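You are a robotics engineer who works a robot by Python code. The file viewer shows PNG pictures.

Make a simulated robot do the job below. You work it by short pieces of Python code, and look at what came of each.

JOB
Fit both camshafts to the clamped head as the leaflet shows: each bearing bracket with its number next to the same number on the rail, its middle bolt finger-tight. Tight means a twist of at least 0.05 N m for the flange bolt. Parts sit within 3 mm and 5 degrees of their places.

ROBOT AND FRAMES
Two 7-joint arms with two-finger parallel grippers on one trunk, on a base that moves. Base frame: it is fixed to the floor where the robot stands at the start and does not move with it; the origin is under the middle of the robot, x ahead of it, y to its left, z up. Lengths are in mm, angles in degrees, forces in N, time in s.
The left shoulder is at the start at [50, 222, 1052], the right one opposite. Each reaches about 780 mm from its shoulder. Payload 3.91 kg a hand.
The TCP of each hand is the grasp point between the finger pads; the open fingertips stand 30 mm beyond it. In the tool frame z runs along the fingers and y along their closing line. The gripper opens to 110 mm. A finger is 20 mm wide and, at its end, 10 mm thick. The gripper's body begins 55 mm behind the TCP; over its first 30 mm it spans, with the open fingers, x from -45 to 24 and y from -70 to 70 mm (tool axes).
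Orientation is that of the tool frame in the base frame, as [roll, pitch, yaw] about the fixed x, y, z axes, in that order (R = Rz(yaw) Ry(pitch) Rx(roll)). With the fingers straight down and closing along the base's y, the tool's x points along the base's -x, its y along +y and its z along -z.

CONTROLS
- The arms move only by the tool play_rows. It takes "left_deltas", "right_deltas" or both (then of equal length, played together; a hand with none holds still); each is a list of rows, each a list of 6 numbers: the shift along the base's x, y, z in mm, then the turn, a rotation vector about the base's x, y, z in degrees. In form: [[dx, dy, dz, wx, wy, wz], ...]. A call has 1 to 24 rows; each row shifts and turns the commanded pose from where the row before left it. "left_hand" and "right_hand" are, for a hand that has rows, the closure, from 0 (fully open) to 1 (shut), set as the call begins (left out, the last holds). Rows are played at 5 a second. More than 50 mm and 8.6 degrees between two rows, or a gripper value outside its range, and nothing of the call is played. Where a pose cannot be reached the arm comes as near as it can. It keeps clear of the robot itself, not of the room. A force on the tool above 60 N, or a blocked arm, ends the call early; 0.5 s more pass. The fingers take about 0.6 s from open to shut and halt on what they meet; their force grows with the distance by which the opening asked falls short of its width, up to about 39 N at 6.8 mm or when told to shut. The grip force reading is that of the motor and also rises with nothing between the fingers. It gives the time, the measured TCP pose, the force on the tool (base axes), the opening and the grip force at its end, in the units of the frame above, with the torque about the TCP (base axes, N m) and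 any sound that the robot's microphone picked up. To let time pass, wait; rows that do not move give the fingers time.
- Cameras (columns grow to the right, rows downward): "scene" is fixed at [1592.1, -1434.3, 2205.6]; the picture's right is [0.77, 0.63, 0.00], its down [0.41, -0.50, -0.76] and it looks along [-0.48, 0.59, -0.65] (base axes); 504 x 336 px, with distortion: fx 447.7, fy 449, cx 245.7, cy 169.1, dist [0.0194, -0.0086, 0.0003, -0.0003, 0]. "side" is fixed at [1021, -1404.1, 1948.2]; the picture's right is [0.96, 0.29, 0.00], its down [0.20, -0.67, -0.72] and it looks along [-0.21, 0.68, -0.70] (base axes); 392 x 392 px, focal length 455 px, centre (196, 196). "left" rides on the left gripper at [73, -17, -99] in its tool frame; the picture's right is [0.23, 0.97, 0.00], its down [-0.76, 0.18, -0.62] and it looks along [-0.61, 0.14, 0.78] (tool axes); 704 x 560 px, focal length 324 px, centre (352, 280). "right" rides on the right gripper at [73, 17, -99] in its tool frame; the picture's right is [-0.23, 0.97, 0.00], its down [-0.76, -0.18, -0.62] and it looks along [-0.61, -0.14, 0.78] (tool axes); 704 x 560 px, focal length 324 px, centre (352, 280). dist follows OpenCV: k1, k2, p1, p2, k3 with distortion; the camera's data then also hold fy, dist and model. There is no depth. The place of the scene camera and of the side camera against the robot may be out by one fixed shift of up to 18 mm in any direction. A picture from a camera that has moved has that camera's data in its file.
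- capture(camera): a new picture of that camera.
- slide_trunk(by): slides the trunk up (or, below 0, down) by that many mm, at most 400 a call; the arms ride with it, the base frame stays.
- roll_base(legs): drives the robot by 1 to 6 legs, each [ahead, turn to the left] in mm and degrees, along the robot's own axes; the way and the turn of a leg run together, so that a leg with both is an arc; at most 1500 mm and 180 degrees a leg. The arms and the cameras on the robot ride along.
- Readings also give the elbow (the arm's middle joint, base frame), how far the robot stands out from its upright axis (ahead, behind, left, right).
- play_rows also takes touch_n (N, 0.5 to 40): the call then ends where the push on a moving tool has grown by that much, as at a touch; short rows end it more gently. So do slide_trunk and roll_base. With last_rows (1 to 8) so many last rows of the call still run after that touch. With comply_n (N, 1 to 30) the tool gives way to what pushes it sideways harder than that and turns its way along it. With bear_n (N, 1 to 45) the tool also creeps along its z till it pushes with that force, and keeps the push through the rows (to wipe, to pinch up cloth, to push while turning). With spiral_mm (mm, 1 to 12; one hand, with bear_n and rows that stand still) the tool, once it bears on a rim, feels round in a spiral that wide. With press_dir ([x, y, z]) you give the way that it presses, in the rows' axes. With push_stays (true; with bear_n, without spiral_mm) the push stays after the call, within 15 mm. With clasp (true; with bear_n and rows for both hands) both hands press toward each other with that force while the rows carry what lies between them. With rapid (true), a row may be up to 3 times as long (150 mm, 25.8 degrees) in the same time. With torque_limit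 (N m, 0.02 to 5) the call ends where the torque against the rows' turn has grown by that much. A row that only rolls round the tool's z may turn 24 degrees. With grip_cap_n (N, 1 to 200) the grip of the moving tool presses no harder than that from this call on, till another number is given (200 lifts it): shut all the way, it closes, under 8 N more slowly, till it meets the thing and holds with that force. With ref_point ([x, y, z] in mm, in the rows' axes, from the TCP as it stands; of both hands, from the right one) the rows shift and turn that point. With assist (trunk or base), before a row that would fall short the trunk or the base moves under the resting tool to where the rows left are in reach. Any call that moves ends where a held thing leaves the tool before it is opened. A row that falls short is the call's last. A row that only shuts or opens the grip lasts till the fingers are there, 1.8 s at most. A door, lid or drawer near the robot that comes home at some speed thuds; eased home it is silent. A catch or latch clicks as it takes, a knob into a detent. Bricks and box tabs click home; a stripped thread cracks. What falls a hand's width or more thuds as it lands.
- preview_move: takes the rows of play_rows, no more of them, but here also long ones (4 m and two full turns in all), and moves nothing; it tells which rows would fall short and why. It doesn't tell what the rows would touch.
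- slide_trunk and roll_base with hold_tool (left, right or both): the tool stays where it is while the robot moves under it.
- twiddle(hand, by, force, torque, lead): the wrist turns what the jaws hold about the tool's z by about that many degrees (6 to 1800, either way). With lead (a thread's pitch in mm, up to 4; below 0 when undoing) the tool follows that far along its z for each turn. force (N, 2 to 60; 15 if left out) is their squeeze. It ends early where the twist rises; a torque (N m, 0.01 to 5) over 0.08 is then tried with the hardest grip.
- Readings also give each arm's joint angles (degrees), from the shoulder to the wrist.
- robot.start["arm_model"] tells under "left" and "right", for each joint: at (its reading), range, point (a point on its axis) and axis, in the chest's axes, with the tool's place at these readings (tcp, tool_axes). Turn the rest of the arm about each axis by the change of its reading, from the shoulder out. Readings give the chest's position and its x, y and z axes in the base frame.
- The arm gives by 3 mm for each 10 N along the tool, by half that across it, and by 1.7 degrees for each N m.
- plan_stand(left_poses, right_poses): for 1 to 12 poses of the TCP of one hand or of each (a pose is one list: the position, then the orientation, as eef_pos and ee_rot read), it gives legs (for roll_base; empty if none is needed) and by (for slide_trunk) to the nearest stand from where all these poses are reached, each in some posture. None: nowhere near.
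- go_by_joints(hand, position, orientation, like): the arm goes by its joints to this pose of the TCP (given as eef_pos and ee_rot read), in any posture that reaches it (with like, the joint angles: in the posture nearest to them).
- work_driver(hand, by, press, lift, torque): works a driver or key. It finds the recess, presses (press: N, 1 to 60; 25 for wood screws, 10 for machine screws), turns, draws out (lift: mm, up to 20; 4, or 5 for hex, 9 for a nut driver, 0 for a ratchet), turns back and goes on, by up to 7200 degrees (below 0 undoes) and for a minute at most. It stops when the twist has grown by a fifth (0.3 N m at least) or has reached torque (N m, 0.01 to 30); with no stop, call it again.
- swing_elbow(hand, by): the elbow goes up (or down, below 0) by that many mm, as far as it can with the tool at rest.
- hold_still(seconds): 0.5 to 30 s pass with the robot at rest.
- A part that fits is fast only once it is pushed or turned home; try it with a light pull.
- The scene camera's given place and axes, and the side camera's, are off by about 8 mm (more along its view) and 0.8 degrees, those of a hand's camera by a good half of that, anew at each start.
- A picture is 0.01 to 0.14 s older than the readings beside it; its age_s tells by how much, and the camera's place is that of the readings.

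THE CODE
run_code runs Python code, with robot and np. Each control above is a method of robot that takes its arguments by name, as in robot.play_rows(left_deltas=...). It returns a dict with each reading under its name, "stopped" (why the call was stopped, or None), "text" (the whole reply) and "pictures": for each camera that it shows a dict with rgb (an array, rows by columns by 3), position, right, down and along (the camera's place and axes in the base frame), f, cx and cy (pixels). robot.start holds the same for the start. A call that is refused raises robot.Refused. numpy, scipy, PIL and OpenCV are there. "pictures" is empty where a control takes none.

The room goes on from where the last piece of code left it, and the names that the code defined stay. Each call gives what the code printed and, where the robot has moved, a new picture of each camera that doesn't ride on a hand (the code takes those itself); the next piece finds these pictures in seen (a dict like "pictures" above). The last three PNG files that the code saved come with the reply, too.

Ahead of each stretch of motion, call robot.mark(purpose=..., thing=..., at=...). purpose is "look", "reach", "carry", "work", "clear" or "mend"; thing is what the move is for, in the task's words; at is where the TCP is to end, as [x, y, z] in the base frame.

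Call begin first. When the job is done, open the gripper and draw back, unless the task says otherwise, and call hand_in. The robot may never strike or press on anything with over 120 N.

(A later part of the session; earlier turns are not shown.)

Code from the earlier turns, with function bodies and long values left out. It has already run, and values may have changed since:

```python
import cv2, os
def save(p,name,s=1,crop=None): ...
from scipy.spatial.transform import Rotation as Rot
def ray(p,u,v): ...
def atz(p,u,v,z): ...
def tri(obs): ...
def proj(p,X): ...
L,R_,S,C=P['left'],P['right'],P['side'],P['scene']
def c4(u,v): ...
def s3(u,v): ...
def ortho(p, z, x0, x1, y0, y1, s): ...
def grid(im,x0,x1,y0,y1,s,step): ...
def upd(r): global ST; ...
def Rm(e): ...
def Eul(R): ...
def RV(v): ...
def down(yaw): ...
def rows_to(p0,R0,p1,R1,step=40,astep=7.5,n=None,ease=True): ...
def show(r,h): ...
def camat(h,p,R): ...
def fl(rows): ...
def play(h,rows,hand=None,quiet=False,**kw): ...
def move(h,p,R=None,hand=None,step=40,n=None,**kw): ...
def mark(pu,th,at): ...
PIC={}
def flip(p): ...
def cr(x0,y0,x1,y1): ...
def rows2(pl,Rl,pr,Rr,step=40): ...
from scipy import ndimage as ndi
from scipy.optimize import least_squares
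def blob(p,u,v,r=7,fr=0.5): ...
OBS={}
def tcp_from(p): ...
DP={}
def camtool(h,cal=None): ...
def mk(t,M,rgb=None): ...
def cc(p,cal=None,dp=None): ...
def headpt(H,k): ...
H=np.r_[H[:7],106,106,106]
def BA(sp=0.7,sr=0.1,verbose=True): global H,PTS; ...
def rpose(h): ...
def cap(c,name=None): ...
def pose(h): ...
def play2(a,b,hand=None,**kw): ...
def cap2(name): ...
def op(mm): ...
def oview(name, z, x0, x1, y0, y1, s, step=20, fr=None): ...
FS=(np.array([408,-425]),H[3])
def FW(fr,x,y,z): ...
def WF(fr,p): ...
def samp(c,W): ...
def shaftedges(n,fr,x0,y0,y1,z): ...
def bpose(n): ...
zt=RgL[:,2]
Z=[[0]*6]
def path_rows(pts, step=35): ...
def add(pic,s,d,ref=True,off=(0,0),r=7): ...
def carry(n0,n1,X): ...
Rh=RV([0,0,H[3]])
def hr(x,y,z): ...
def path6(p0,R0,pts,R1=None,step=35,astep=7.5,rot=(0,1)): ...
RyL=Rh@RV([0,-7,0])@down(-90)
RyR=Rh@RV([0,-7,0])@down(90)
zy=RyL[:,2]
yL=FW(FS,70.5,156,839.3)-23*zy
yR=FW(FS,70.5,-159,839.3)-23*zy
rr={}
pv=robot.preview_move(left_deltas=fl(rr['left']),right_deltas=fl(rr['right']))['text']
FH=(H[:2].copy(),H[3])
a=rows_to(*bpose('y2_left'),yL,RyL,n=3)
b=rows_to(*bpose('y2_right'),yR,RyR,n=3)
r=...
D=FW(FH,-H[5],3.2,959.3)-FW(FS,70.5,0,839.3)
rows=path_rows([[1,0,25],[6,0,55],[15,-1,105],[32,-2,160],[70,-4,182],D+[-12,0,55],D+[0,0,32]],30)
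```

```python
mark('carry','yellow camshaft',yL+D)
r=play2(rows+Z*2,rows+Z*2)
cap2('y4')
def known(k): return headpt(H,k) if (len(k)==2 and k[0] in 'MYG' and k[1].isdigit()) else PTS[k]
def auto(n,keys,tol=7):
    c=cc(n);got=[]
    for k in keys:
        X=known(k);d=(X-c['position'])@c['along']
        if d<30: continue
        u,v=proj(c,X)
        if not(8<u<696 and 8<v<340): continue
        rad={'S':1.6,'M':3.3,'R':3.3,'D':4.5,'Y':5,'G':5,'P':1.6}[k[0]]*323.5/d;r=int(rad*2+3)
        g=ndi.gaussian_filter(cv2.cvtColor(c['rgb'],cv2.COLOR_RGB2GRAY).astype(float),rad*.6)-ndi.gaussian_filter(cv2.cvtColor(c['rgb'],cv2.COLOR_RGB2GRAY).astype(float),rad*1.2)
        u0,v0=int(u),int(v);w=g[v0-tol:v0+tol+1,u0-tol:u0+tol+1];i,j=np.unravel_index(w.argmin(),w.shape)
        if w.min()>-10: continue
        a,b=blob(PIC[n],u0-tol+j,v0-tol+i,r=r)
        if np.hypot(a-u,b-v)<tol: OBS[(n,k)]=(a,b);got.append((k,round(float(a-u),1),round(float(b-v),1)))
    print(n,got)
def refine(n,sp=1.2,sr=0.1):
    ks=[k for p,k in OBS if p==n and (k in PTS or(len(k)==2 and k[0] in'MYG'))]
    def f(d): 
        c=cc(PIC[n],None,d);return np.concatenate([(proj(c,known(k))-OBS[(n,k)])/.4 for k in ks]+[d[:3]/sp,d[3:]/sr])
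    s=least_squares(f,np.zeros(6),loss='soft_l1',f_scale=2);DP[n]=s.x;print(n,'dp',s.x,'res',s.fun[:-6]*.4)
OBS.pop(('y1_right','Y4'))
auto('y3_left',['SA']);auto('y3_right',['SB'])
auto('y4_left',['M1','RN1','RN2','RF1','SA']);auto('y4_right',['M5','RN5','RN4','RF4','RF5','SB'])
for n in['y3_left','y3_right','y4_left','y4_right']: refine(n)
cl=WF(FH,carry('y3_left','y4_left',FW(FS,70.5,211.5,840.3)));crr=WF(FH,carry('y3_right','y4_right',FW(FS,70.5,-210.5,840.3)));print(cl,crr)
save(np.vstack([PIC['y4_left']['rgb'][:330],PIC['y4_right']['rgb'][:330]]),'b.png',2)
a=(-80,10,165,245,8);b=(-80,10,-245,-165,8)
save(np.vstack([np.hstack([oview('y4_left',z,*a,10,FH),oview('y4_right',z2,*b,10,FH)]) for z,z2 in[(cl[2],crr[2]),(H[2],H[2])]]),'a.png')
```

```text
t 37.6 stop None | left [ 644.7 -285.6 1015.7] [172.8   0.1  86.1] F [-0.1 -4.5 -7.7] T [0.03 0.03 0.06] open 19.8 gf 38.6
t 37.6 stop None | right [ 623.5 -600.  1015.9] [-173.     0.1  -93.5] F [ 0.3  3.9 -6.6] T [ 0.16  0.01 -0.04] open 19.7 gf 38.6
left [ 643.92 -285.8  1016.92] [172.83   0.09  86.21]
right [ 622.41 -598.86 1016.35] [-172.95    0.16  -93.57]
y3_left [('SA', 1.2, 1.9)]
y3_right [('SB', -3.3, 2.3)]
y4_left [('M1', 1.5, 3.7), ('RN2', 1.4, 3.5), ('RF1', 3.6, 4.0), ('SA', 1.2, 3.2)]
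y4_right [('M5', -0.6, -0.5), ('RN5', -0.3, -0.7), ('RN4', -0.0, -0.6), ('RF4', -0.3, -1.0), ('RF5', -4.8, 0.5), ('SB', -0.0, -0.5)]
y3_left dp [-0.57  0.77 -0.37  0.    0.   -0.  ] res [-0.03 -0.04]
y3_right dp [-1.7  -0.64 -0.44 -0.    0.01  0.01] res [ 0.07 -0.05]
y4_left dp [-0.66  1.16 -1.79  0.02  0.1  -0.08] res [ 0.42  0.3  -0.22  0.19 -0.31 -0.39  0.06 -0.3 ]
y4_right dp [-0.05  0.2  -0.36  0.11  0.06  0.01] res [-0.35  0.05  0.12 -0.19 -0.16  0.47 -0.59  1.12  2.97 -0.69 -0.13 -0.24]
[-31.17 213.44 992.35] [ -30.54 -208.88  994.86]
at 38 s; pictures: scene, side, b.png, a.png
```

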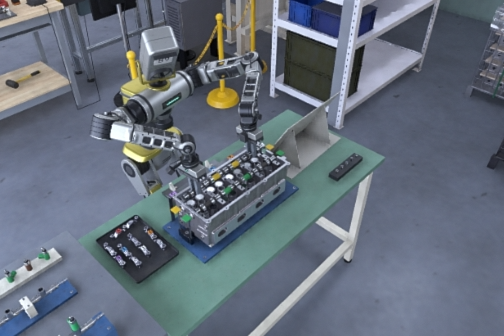

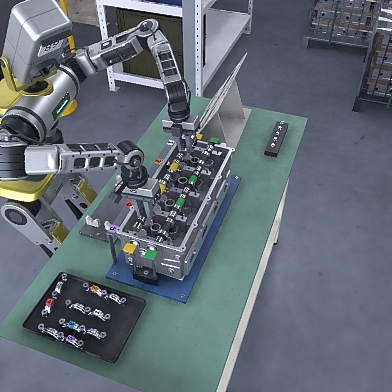

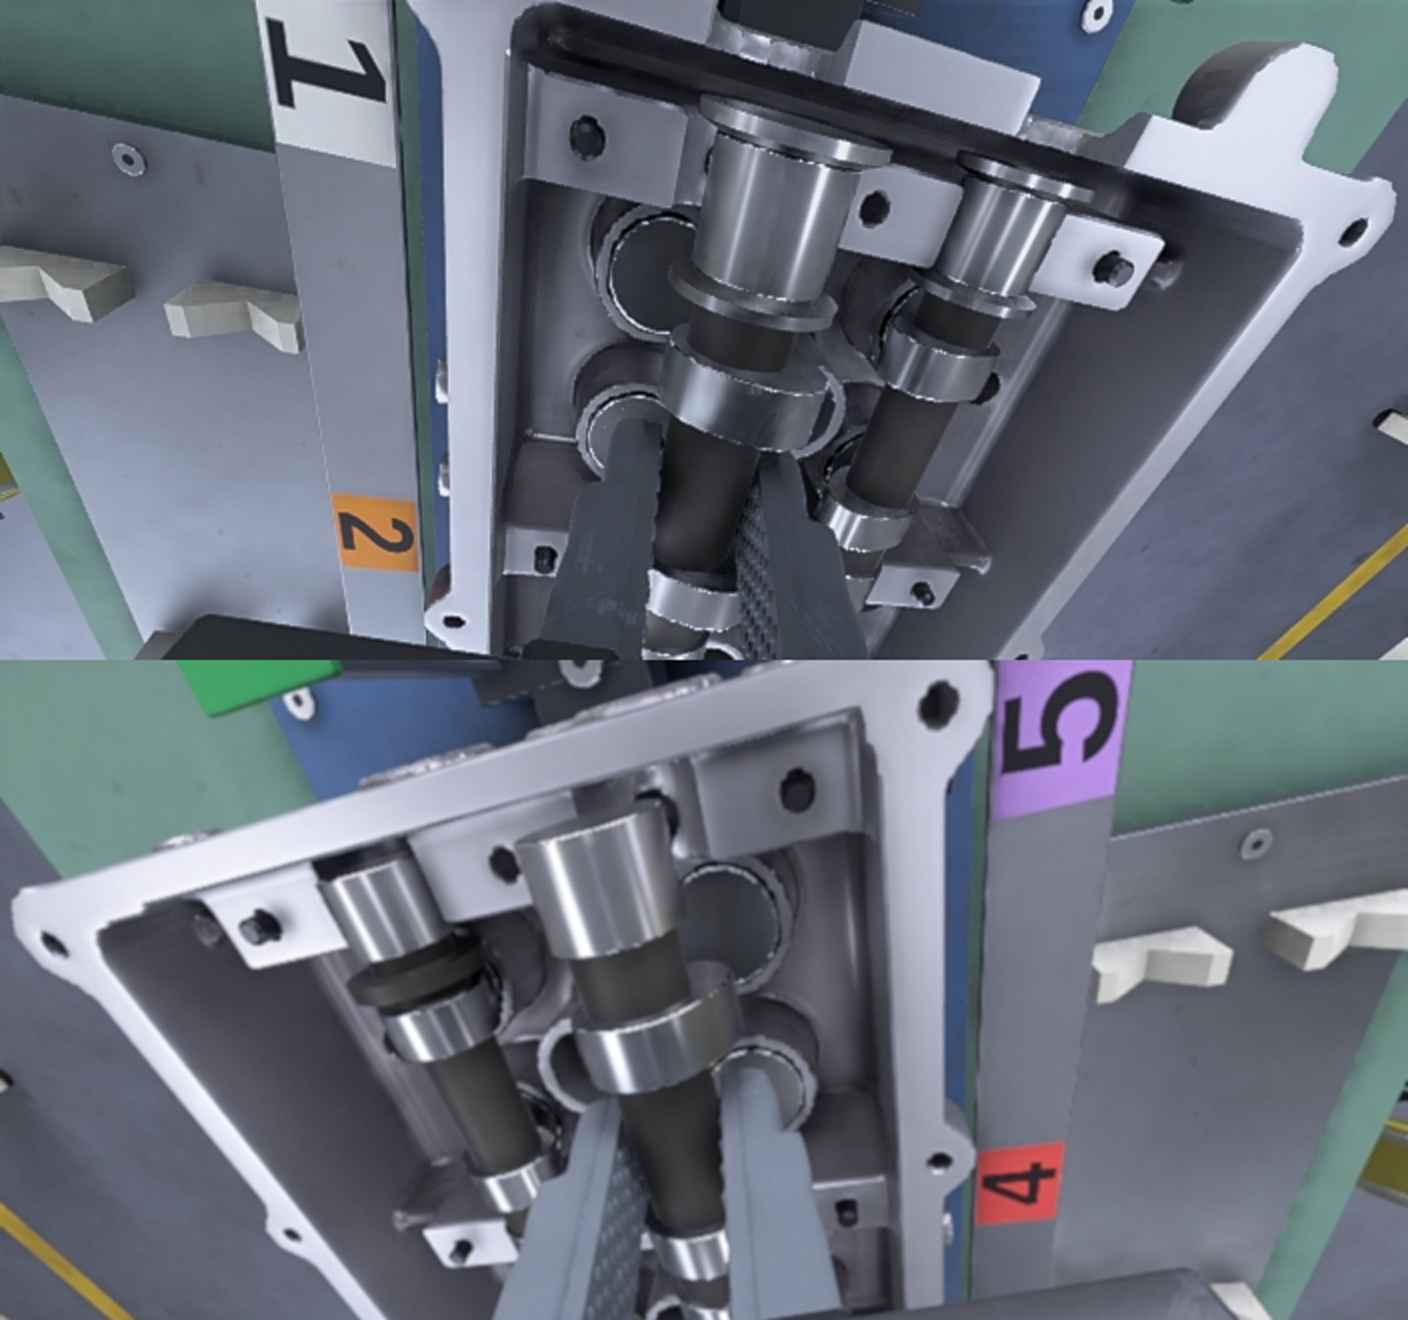

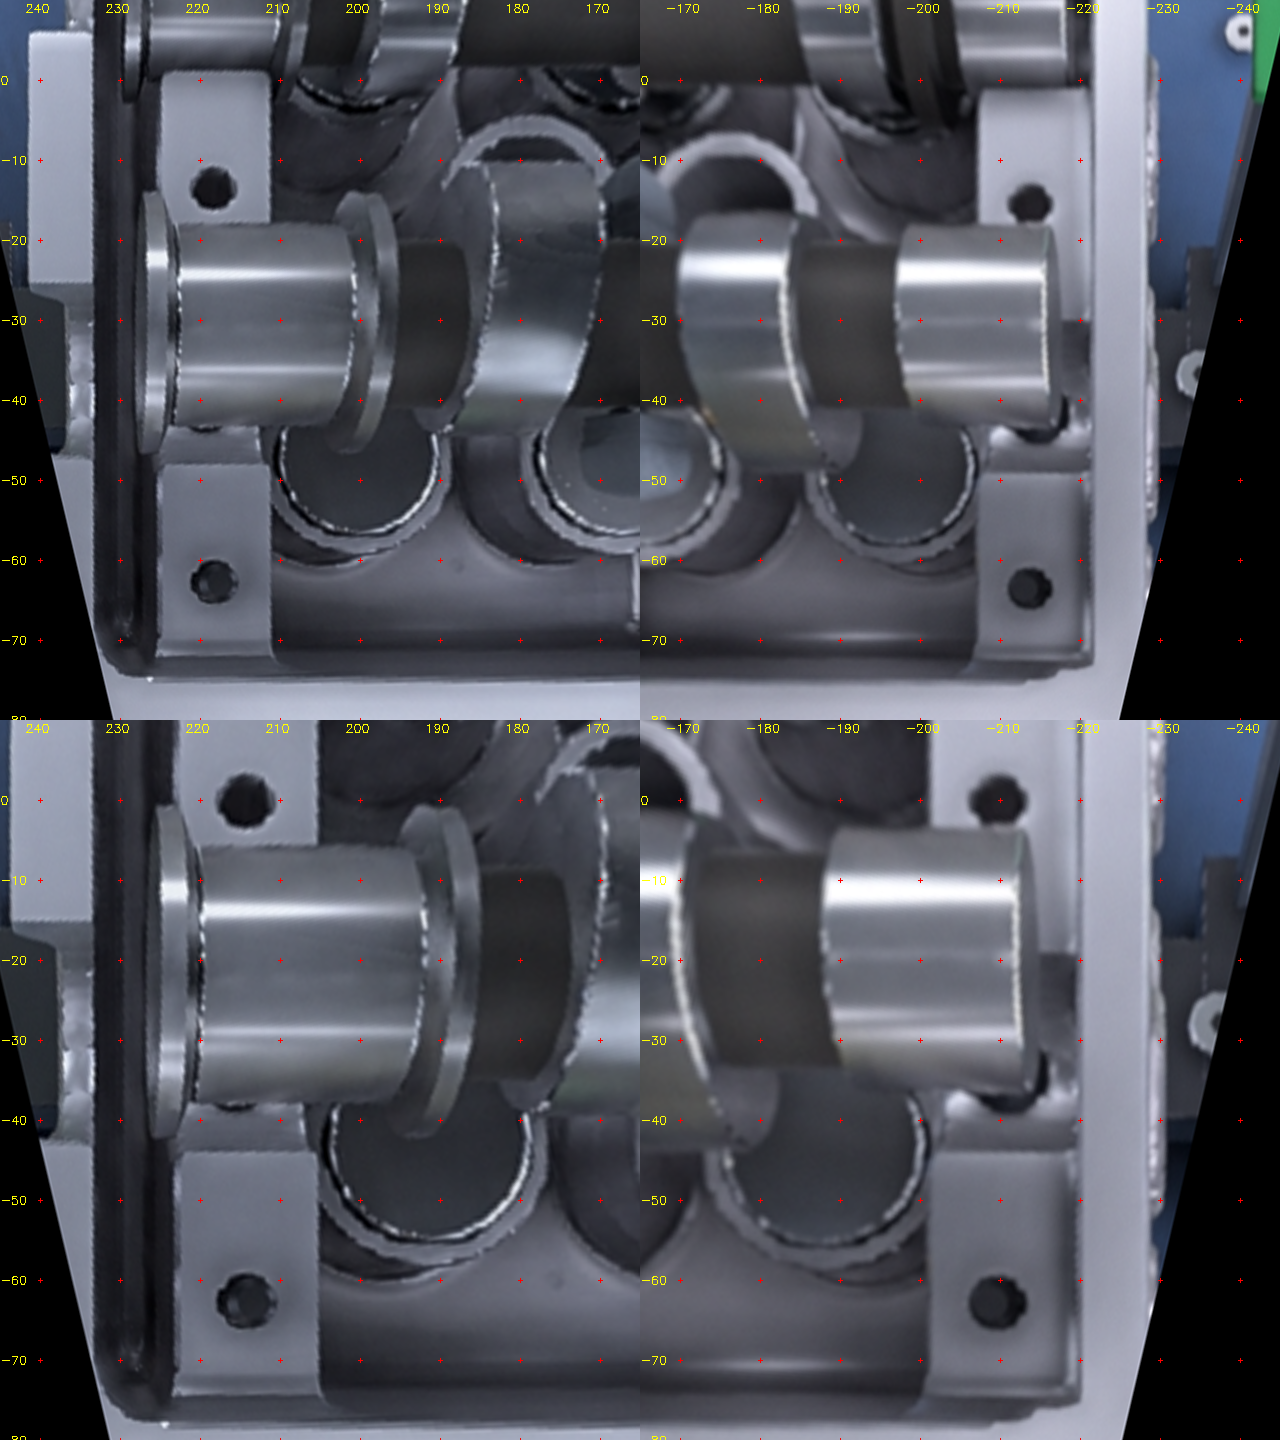

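```python
a=[hr(-0.8,0.9,-12)]+[hr(0,0,-4.6)]*5+Z;b=[hr(-0.8,0.9,-13.5)]+[hr(0,0,-4.6)]*5+Z
r=play2(a,b,touch_n=9)
cap2('y5')
save(np.vstack([PIC['y5_left']['rgb'][:330],PIC['y5_right']['rgb'][:330]]),'a.png',2)
auto('y5_left',['M1','RN2','SA']);auto('y5_right',['M5','RN5','RN4','RF4','SB']);refine('y5_left');refine('y5_right')
for h,y in(('left',211.5),('right',-210.5)): print(WF(FH,carry('y3_'+h,'y5_'+h,FW(FS,70.5,y,840.3))))
a=(330,700,-980,-680,3)
save(np.hstack([oview('s_right',830,*a,50),oview(S,830,*a,50)]),'b.png',0.8)
```

```text
t 40.0 stop stopped in row 7 (right hand): the force on the tool changed by as much as was asked; the commanded pose now lies on the row's line, as far along as the tool got | left [ 642.6 -283.1  984. ] [172.3   0.1  86.2] F [-0.5 -0.7 -5.4] T [ 0.02  0.05 -0.02] open 19.8 gf 38.9
t 40.0 stop stopped in row 7 (right hand): the force on the tool changed by as much as was asked; the commanded pose now lies on the row's line, as far along as the tool got | right [ 622.7 -598.   982.5] [-172.3   -0.2  -93.8] F [-1.1  0.4 -3.7] T [-0.04 -0.02  0.02] open 19.7 gf 39.1
left [ 643.14 -282.6   983.33] [172.41   0.01  85.99]
right [ 621.91 -596.3   983.47] [-172.38   -0.28  -93.81]
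y5_left [('M1', 1.4, -1.2), ('SA', 0.5, -0.9)]
y5_right [('M5', -0.9, 1.9), ('RN5', -2.8, 3.8), ('RN4', -1.8, 0.6), ('SB', -1.2, 1.2)]
y5_left dp [-0.4  -0.47  0.08 -0.01  0.01  0.02] res [-0.01 -0.01 -0.01  0.04]
y5_right dp [-0.69 -0.49  0.13  0.02 -0.03  0.02] res [ 0.24 -0.   -0.09 -0.18  0.01  0.39 -0.15 -0.11]
[-31.47 214.98 960.7 ]
[ -31.79 -207.29  962.98]
at 40 s; pictures: scene, side, a.png, b.png
```

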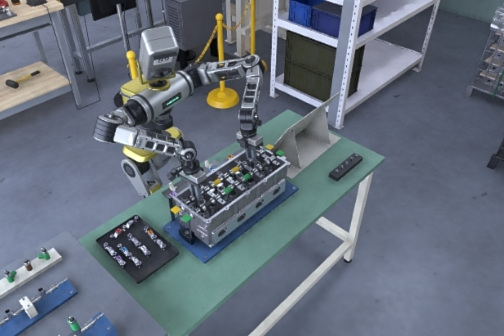

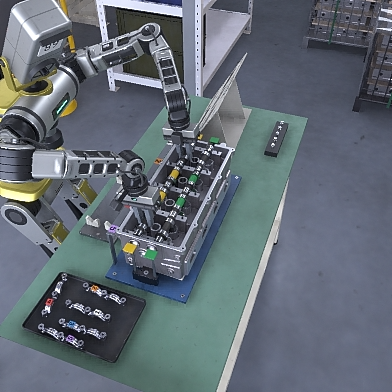

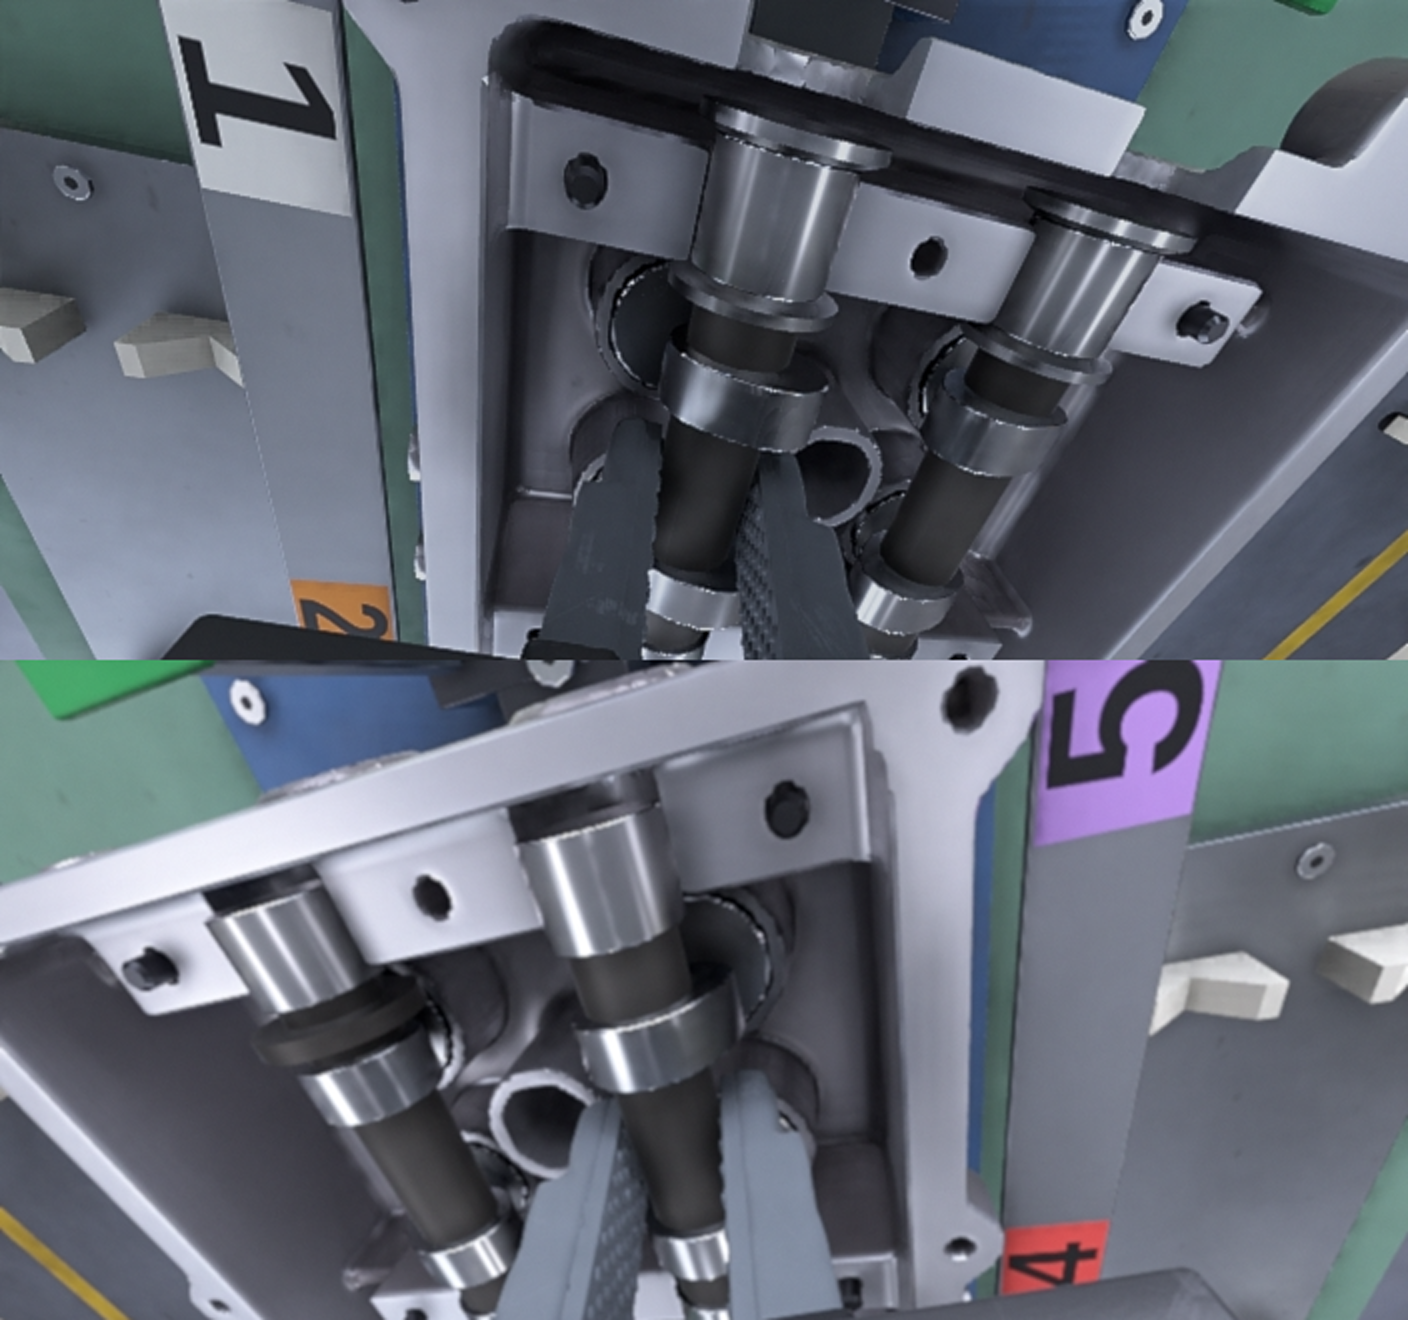

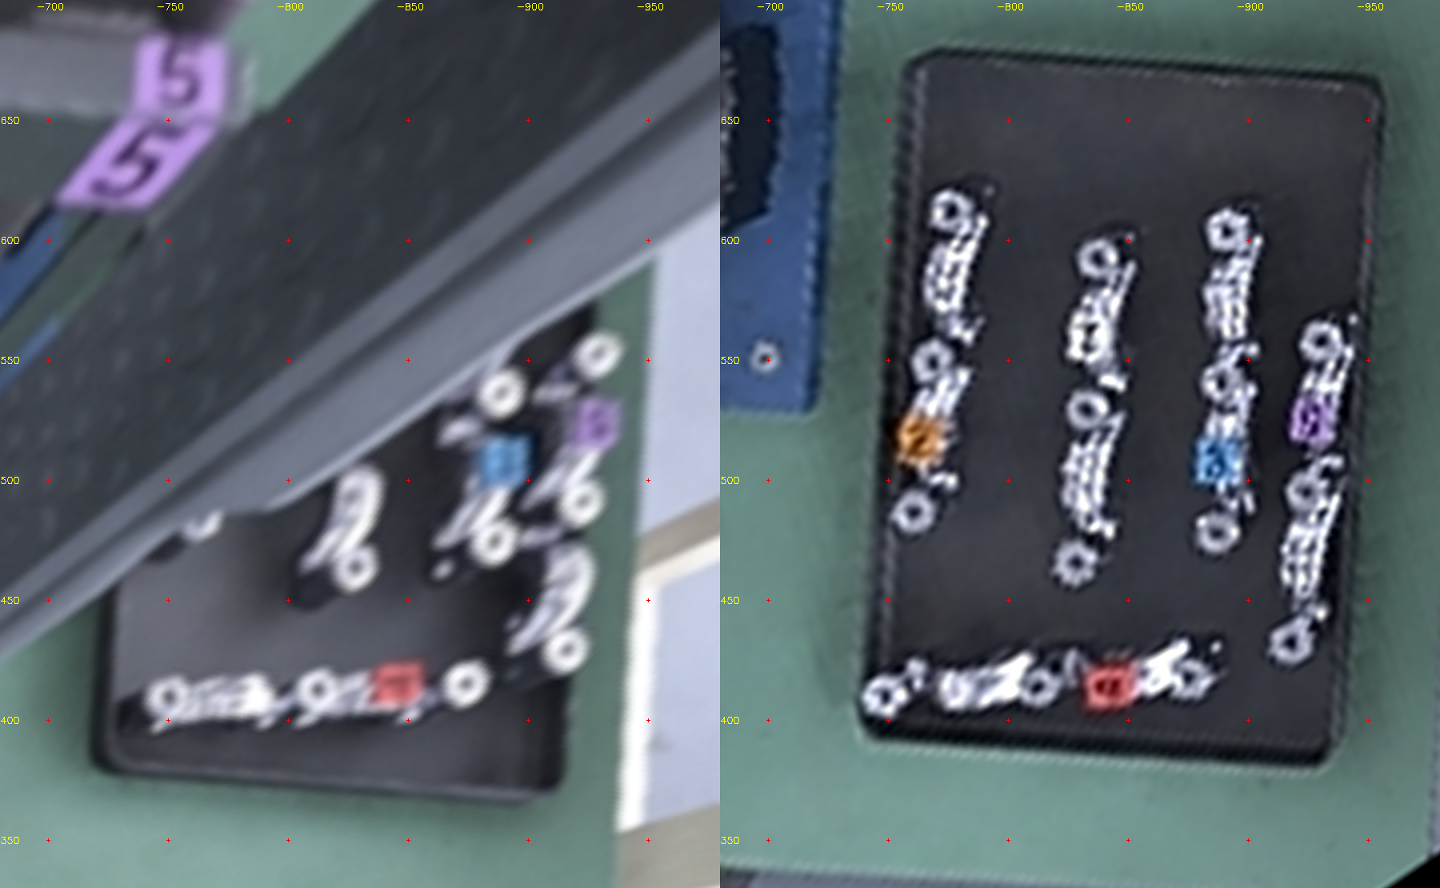

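```python
r=play2([hr(0,0,-2.4)]+Z*2,[hr(0,0,-2.0)]+Z*2)
pL,RL=pose('left');pR,RR=pose('right')
a=path6(pL,RL,[pL-zy*40,pL+[-30,10,85],[470,-150,1100]],down(-70),step=22,rot=(0.2,1))
b=path6(pR,RR,[pR-zy*40,pR+[-35,-20,62],[470,-740,1030],[420,-805,985]],down(92.8),step=30,rot=(0.15,1))
n=max(len(a),len(b));a+=Z*(n-len(a));b+=Z*(n-len(b))
pv=robot.preview_move(left_deltas=fl(a),right_deltas=fl(b))['text'];print(pv,n)
if 'every row' in pv and r['left_contact_force'][2]>-2.5 and r['right_contact_force'][2]>-2.5:
    mark('clear','yellow camshaft',pR-zy*40)
    play2(Z*2+a[:3],Z*2+b[:3],op(34));cap2('y6')
    mark('reach','bearing bracket 4',[413,-812,850])
    play2(a[3:],b[3:]);cap('right','b4a')
    r=move('right',[413,-812,900],down(92.8));cap('right','b4b');print(r['right_joint angles'])
    save(np.vstack([PIC['y6_left']['rgb'][:330],PIC['y6_right']['rgb'][:330]]),'a.png',2)
    save(np.vstack([PIC['b4a']['rgb'][:330],PIC['b4b']['rgb'][:330]]),'b.png',2)
```

```text
t 40.6 stop None | left [ 642.5 -283.1  983.9] [172.2   0.1  86.2] F [-0.9  0.6 -0.3] T [ 0.03 -0.01 -0.02] open 19.8 gf 38.9
t 40.6 stop None | right [ 622.6 -598.   982.4] [-172.1   -0.1  -93.8] F [-0.5 -0.9 -0.3] T [ 0.   -0.08 -0.03] open 19.7 gf 38.9
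every row is in reach 14
t 43.1 stop None | left [ 632.  -281.4 1033.2] [172.4   0.1  86.2] F [-0.1  1.1  0.3] T [0.   0.   0.01] open 33.8 gf 0.1
t 43.1 stop None | right [ 593.1 -613.7 1037.7] [-173.     0.   -93.3] F [-0.1 -0.5 -0.8] T [ 0.   -0.01  0.01] open 33.9 gf 0.1
left [ 631.66 -280.85 1032.63] [172.39   0.16  85.98]
right [ 591.81 -609.77 1036.82] [-173.02   -0.07  -93.28]
t 45.8 stop None | left [ 467.5 -152.7 1098.4] [179.8   0.  110. ] F [ 0.2  0.4 -0.3] T [ 0.01  0.   -0.02] open 33.8 gf 0.1
t 45.8 stop None | right [ 420.1 -805.5  983.2] [179.9   0.  -87.2] F [ 0.  -0.1 -0.3] T [-0.01 -0.02 -0.04] open 33.9 gf 0.1
t 47.0 stop None | right [ 414.5 -812.9  901.8] [179.7   0.1 -87.3] F [ 1.3 -0.2  0.2] T [ 0.02  0.02 -0.02] open 33.9 gf 0.0
[-50.2, 54.9, 52.5, 129.9, 71.4, -101.5, -78.4]
at 47 s; pictures: scene, side, a.png, b.png
```

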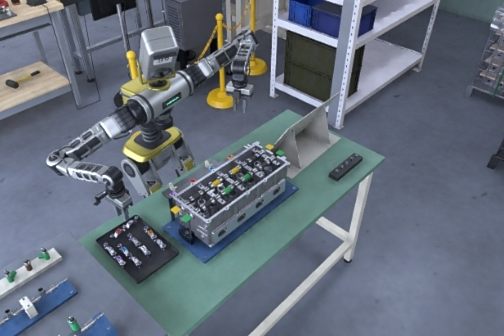

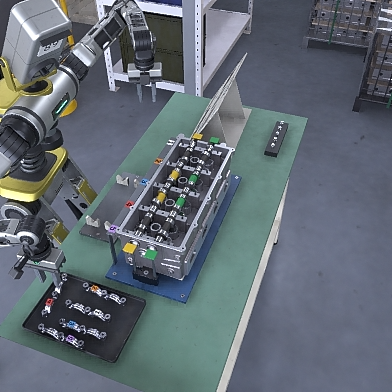

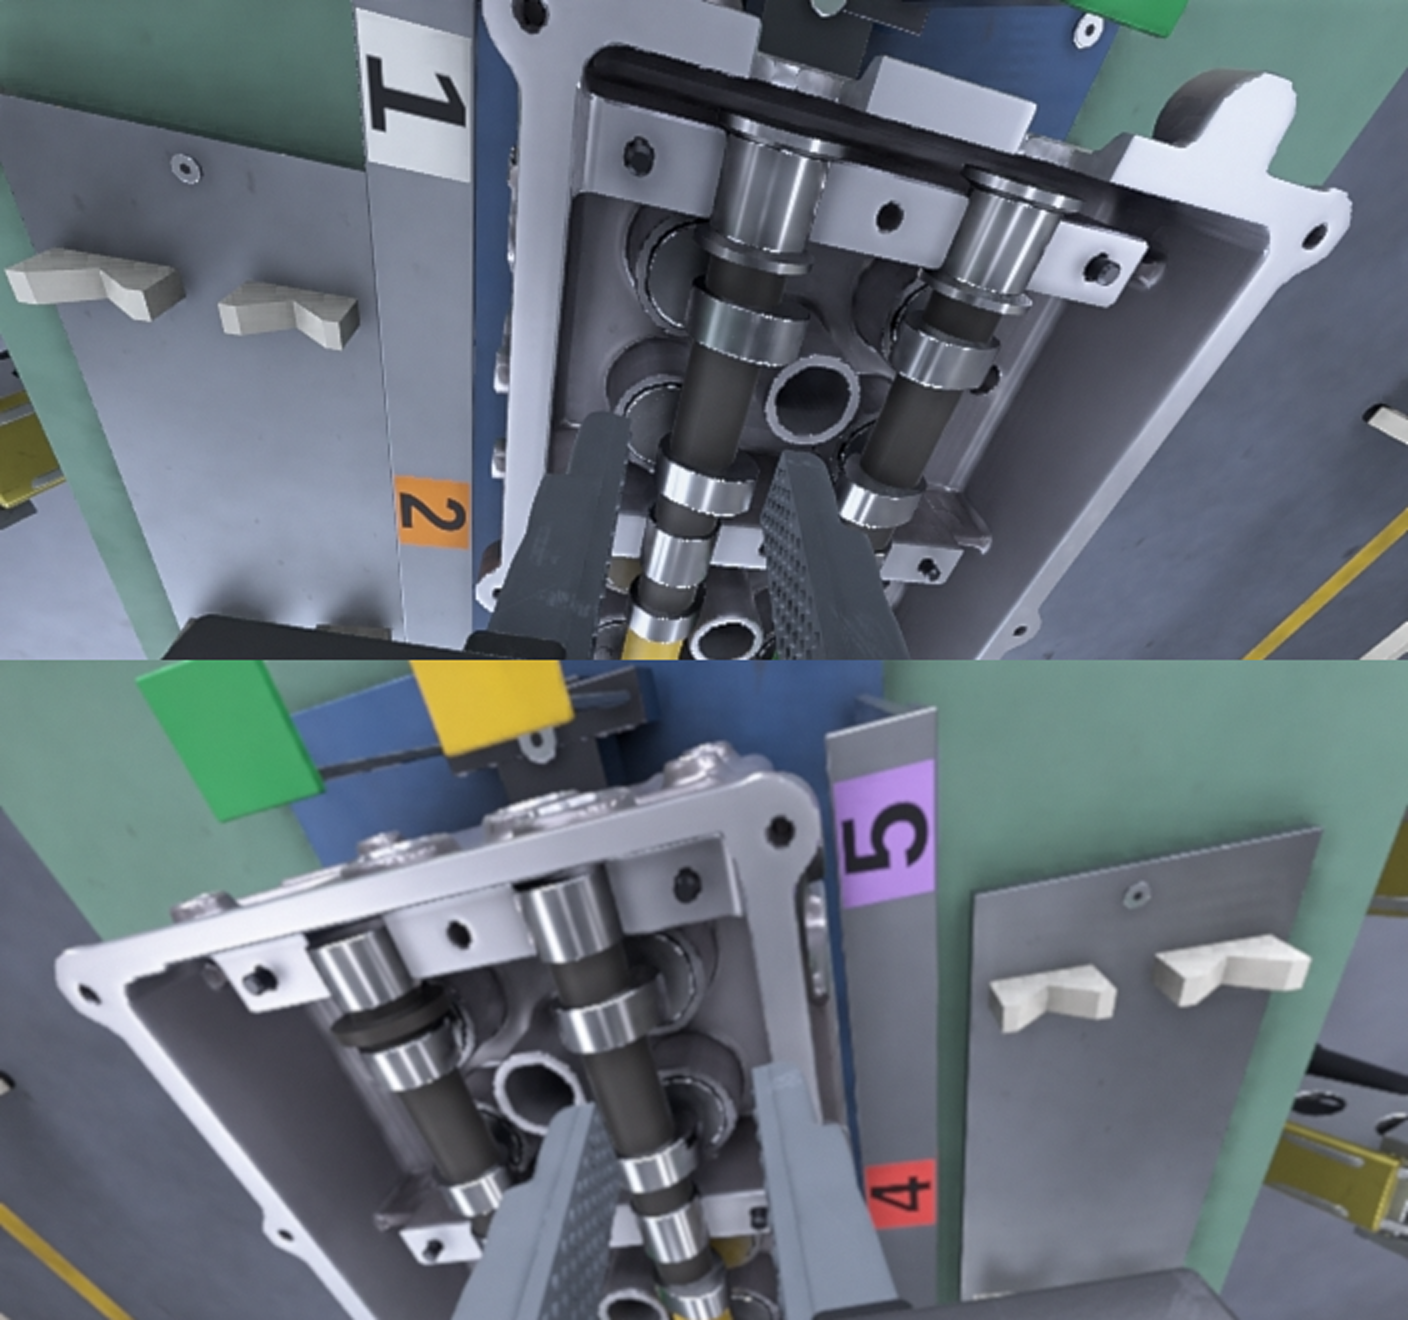

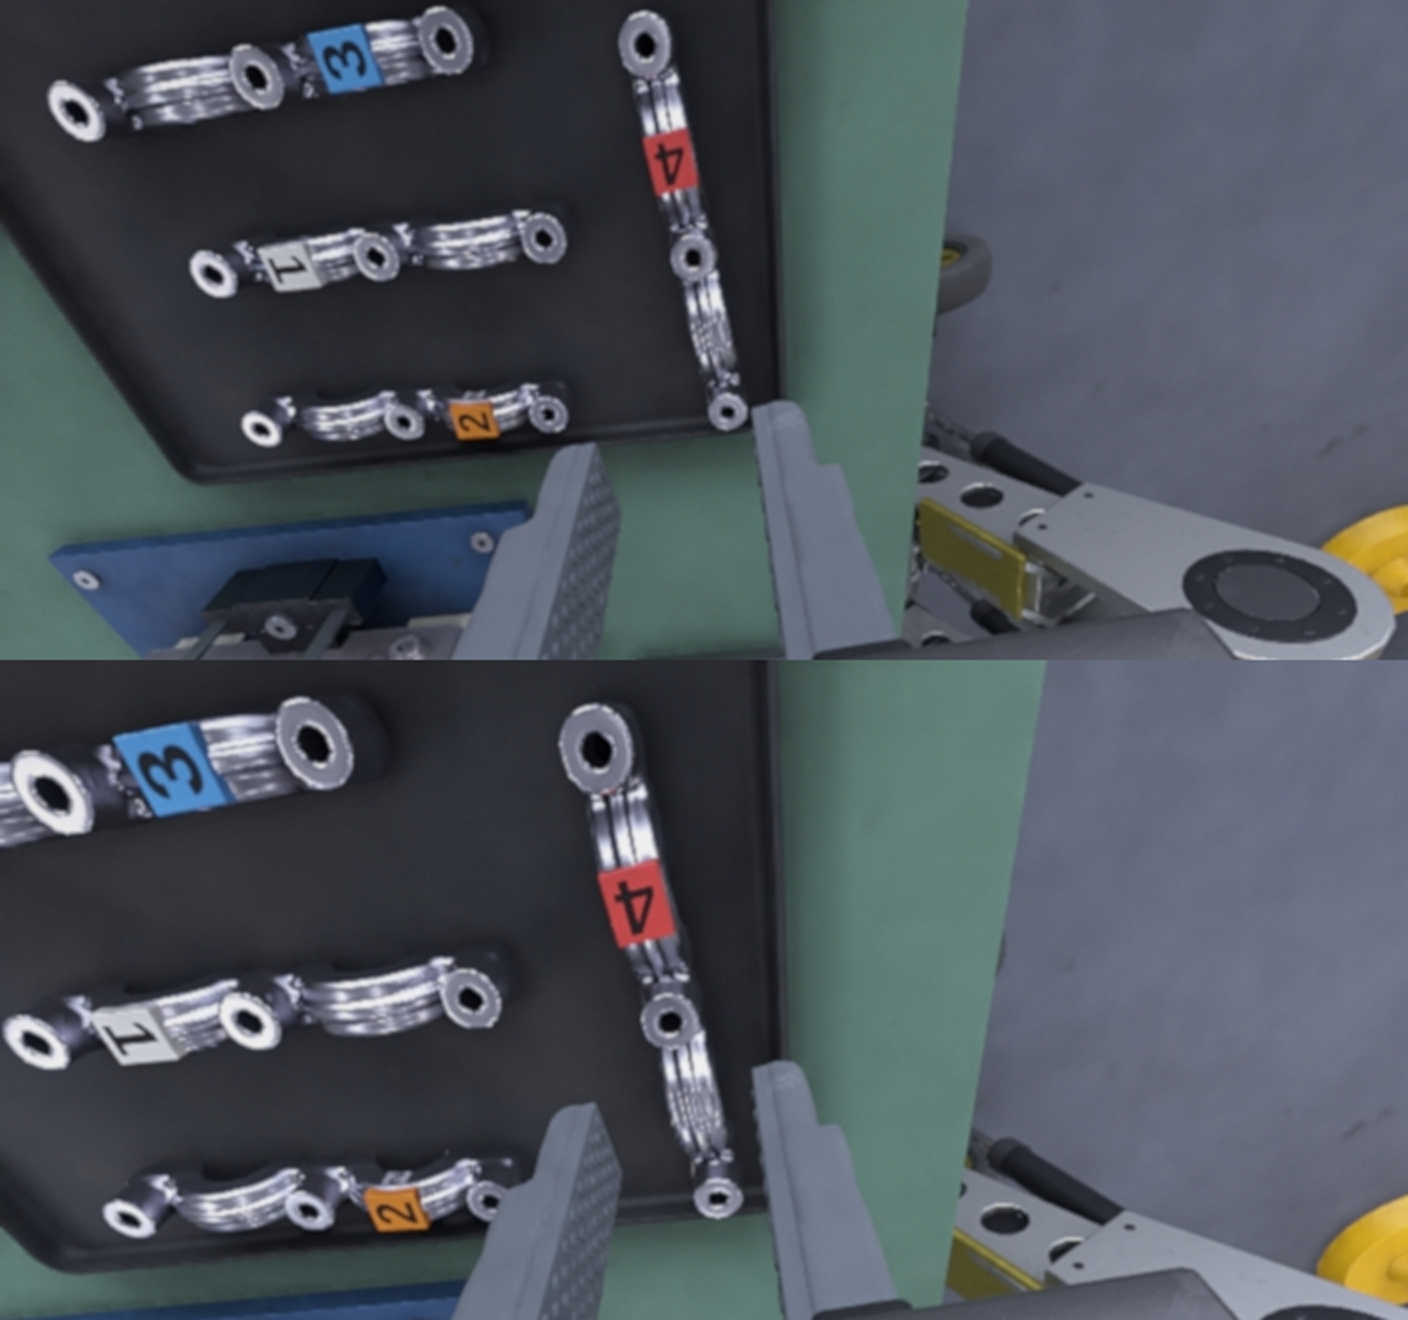

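```python
add('b4a',2,dict(B4n=(645,45),B4m=(693,258),B4f=(727,412),B3n=(446,40),B3m=(257,77),B3f=(77,111),B1n=(214,274),B1m=(376,256),B1f=(543,238),B2n=(548,414),B2m=(403,422),B2f=(262,429)),r=9)
add('b4b',2,dict(B4n=(597,749),B4m=(670,1020),B4f=(718,1198),B3n=(314,743),B3m=(52,793),B1n=(36,1042),B1m=(250,1021),B1f=(470,999),B2m=(309,1210),B2f=(129,1219)),r=13,off=(0,-330))
BA(verbose=False);FH=(H[:2].copy(),H[3])
for k in sorted(PTS):
    if k[0]=='B': print(k,PTS[k])
print(np.linalg.norm(PTS['B4n']-PTS['B4f']),np.linalg.norm(PTS['B1n']-PTS['B1f']),DP['b4a'],DP['b4b'])
zb=PTS['B4m'][2]
save(np.hstack([oview(n,zb,380,630,-910,-720,3.7,10) for n in['b4a','b4b']]),'a.png')
def sview(n,p0,ax,s0,s1,z0,z1,s,off=0):
    # side view on the upright plane through p0 along ax
    ax=np.r_[ax[:2],0]/np.linalg.norm(ax[:2]);nr=np.array([-ax[1],ax[0],0])
    ss=np.arange(s0,s1,1/s);zs=np.arange(z1,z0,-1/s);A,Zz=np.meshgrid(ss,zs)
    W=np.r_[p0[:2],0]+nr*off+A[...,None]*ax+Zz[...,None]*[0,0,1.]
    im=np.clip(samp(cc(n),W),0,255).astype(np.uint8).copy()
    for z in np.arange(np.ceil(z0/5)*5,z1,5):
        v=int((z1-z)*s);cv2.putText(im,str(int(z)),(0,v+4),0,0.4,(255,255,0),1)
        for a in np.arange(np.ceil(s0/10)*10,s1,10): cv2.drawMarker(im,(int((a-s0)*s),v),(255,0,0),0,5,1)
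    return im
def gam(im,g=0.55): return (255*(im/255.)**g).astype(np.uint8)
ax=PTS['B2f']-PTS['B2m']
save(gam(np.vstack([sview('b4b',PTS['B2m'],ax,-80,80,790,850,8,-7),sview('b4b',PTS['B1m'],PTS['B1n']-PTS['B1m'],-80,80,790,850,8,-7)])),'b.png')
save(gam(PIC['b4b']['rgb']),'c.png',3.4,(0,0,410,320))
```

```text
cost 38.239641288050116 n 424 cal {'left': array([ 1.34, -0.36, -1.77, -0.29,  0.15,  0.15]), 'right': array([-3.56,  4.42,  1.66, -0.18,  0.06,  0.12])} 
H [ 666.5  -444.85  960.59   -3.87  107.61   31.41   12.76  106.65  103.21  106.54] sd [0.25 0.4  0.63 0.06 0.34 0.09 0.3  0.22 0.24 0.33] fw [ 9.5  29.53] sdcal [0.3  0.32 0.61 0.1  0.09 0.07 0.31 0.31 0.61 0.09 0.1  0.07]
rms 0.1051704714954753 []
B1f [ 467.3  -832.65  825.53]
B1m [ 529.42 -837.88  825.35]
B1n [ 592.07 -843.06  824.59]
B2f [ 612.5  -782.47  824.37]
B2m [ 550.36 -774.68  824.58]
B3m [ 540.75 -893.15  825.02]
B3n [ 478.72 -890.79  824.5 ]
B4f [ 413.38 -754.14  824.88]
B4m [ 415.83 -816.89  826.27]
B4n [ 418.75 -878.7   825.35]
124.67315392133472 125.213109441363 [-0.19  0.68 -0.04  0.03  0.01 -0.02] [ 0.19 -0.68  0.04 -0.02 -0.    0.02]
at 47 s; pictures: a.png, b.png, c.png
```

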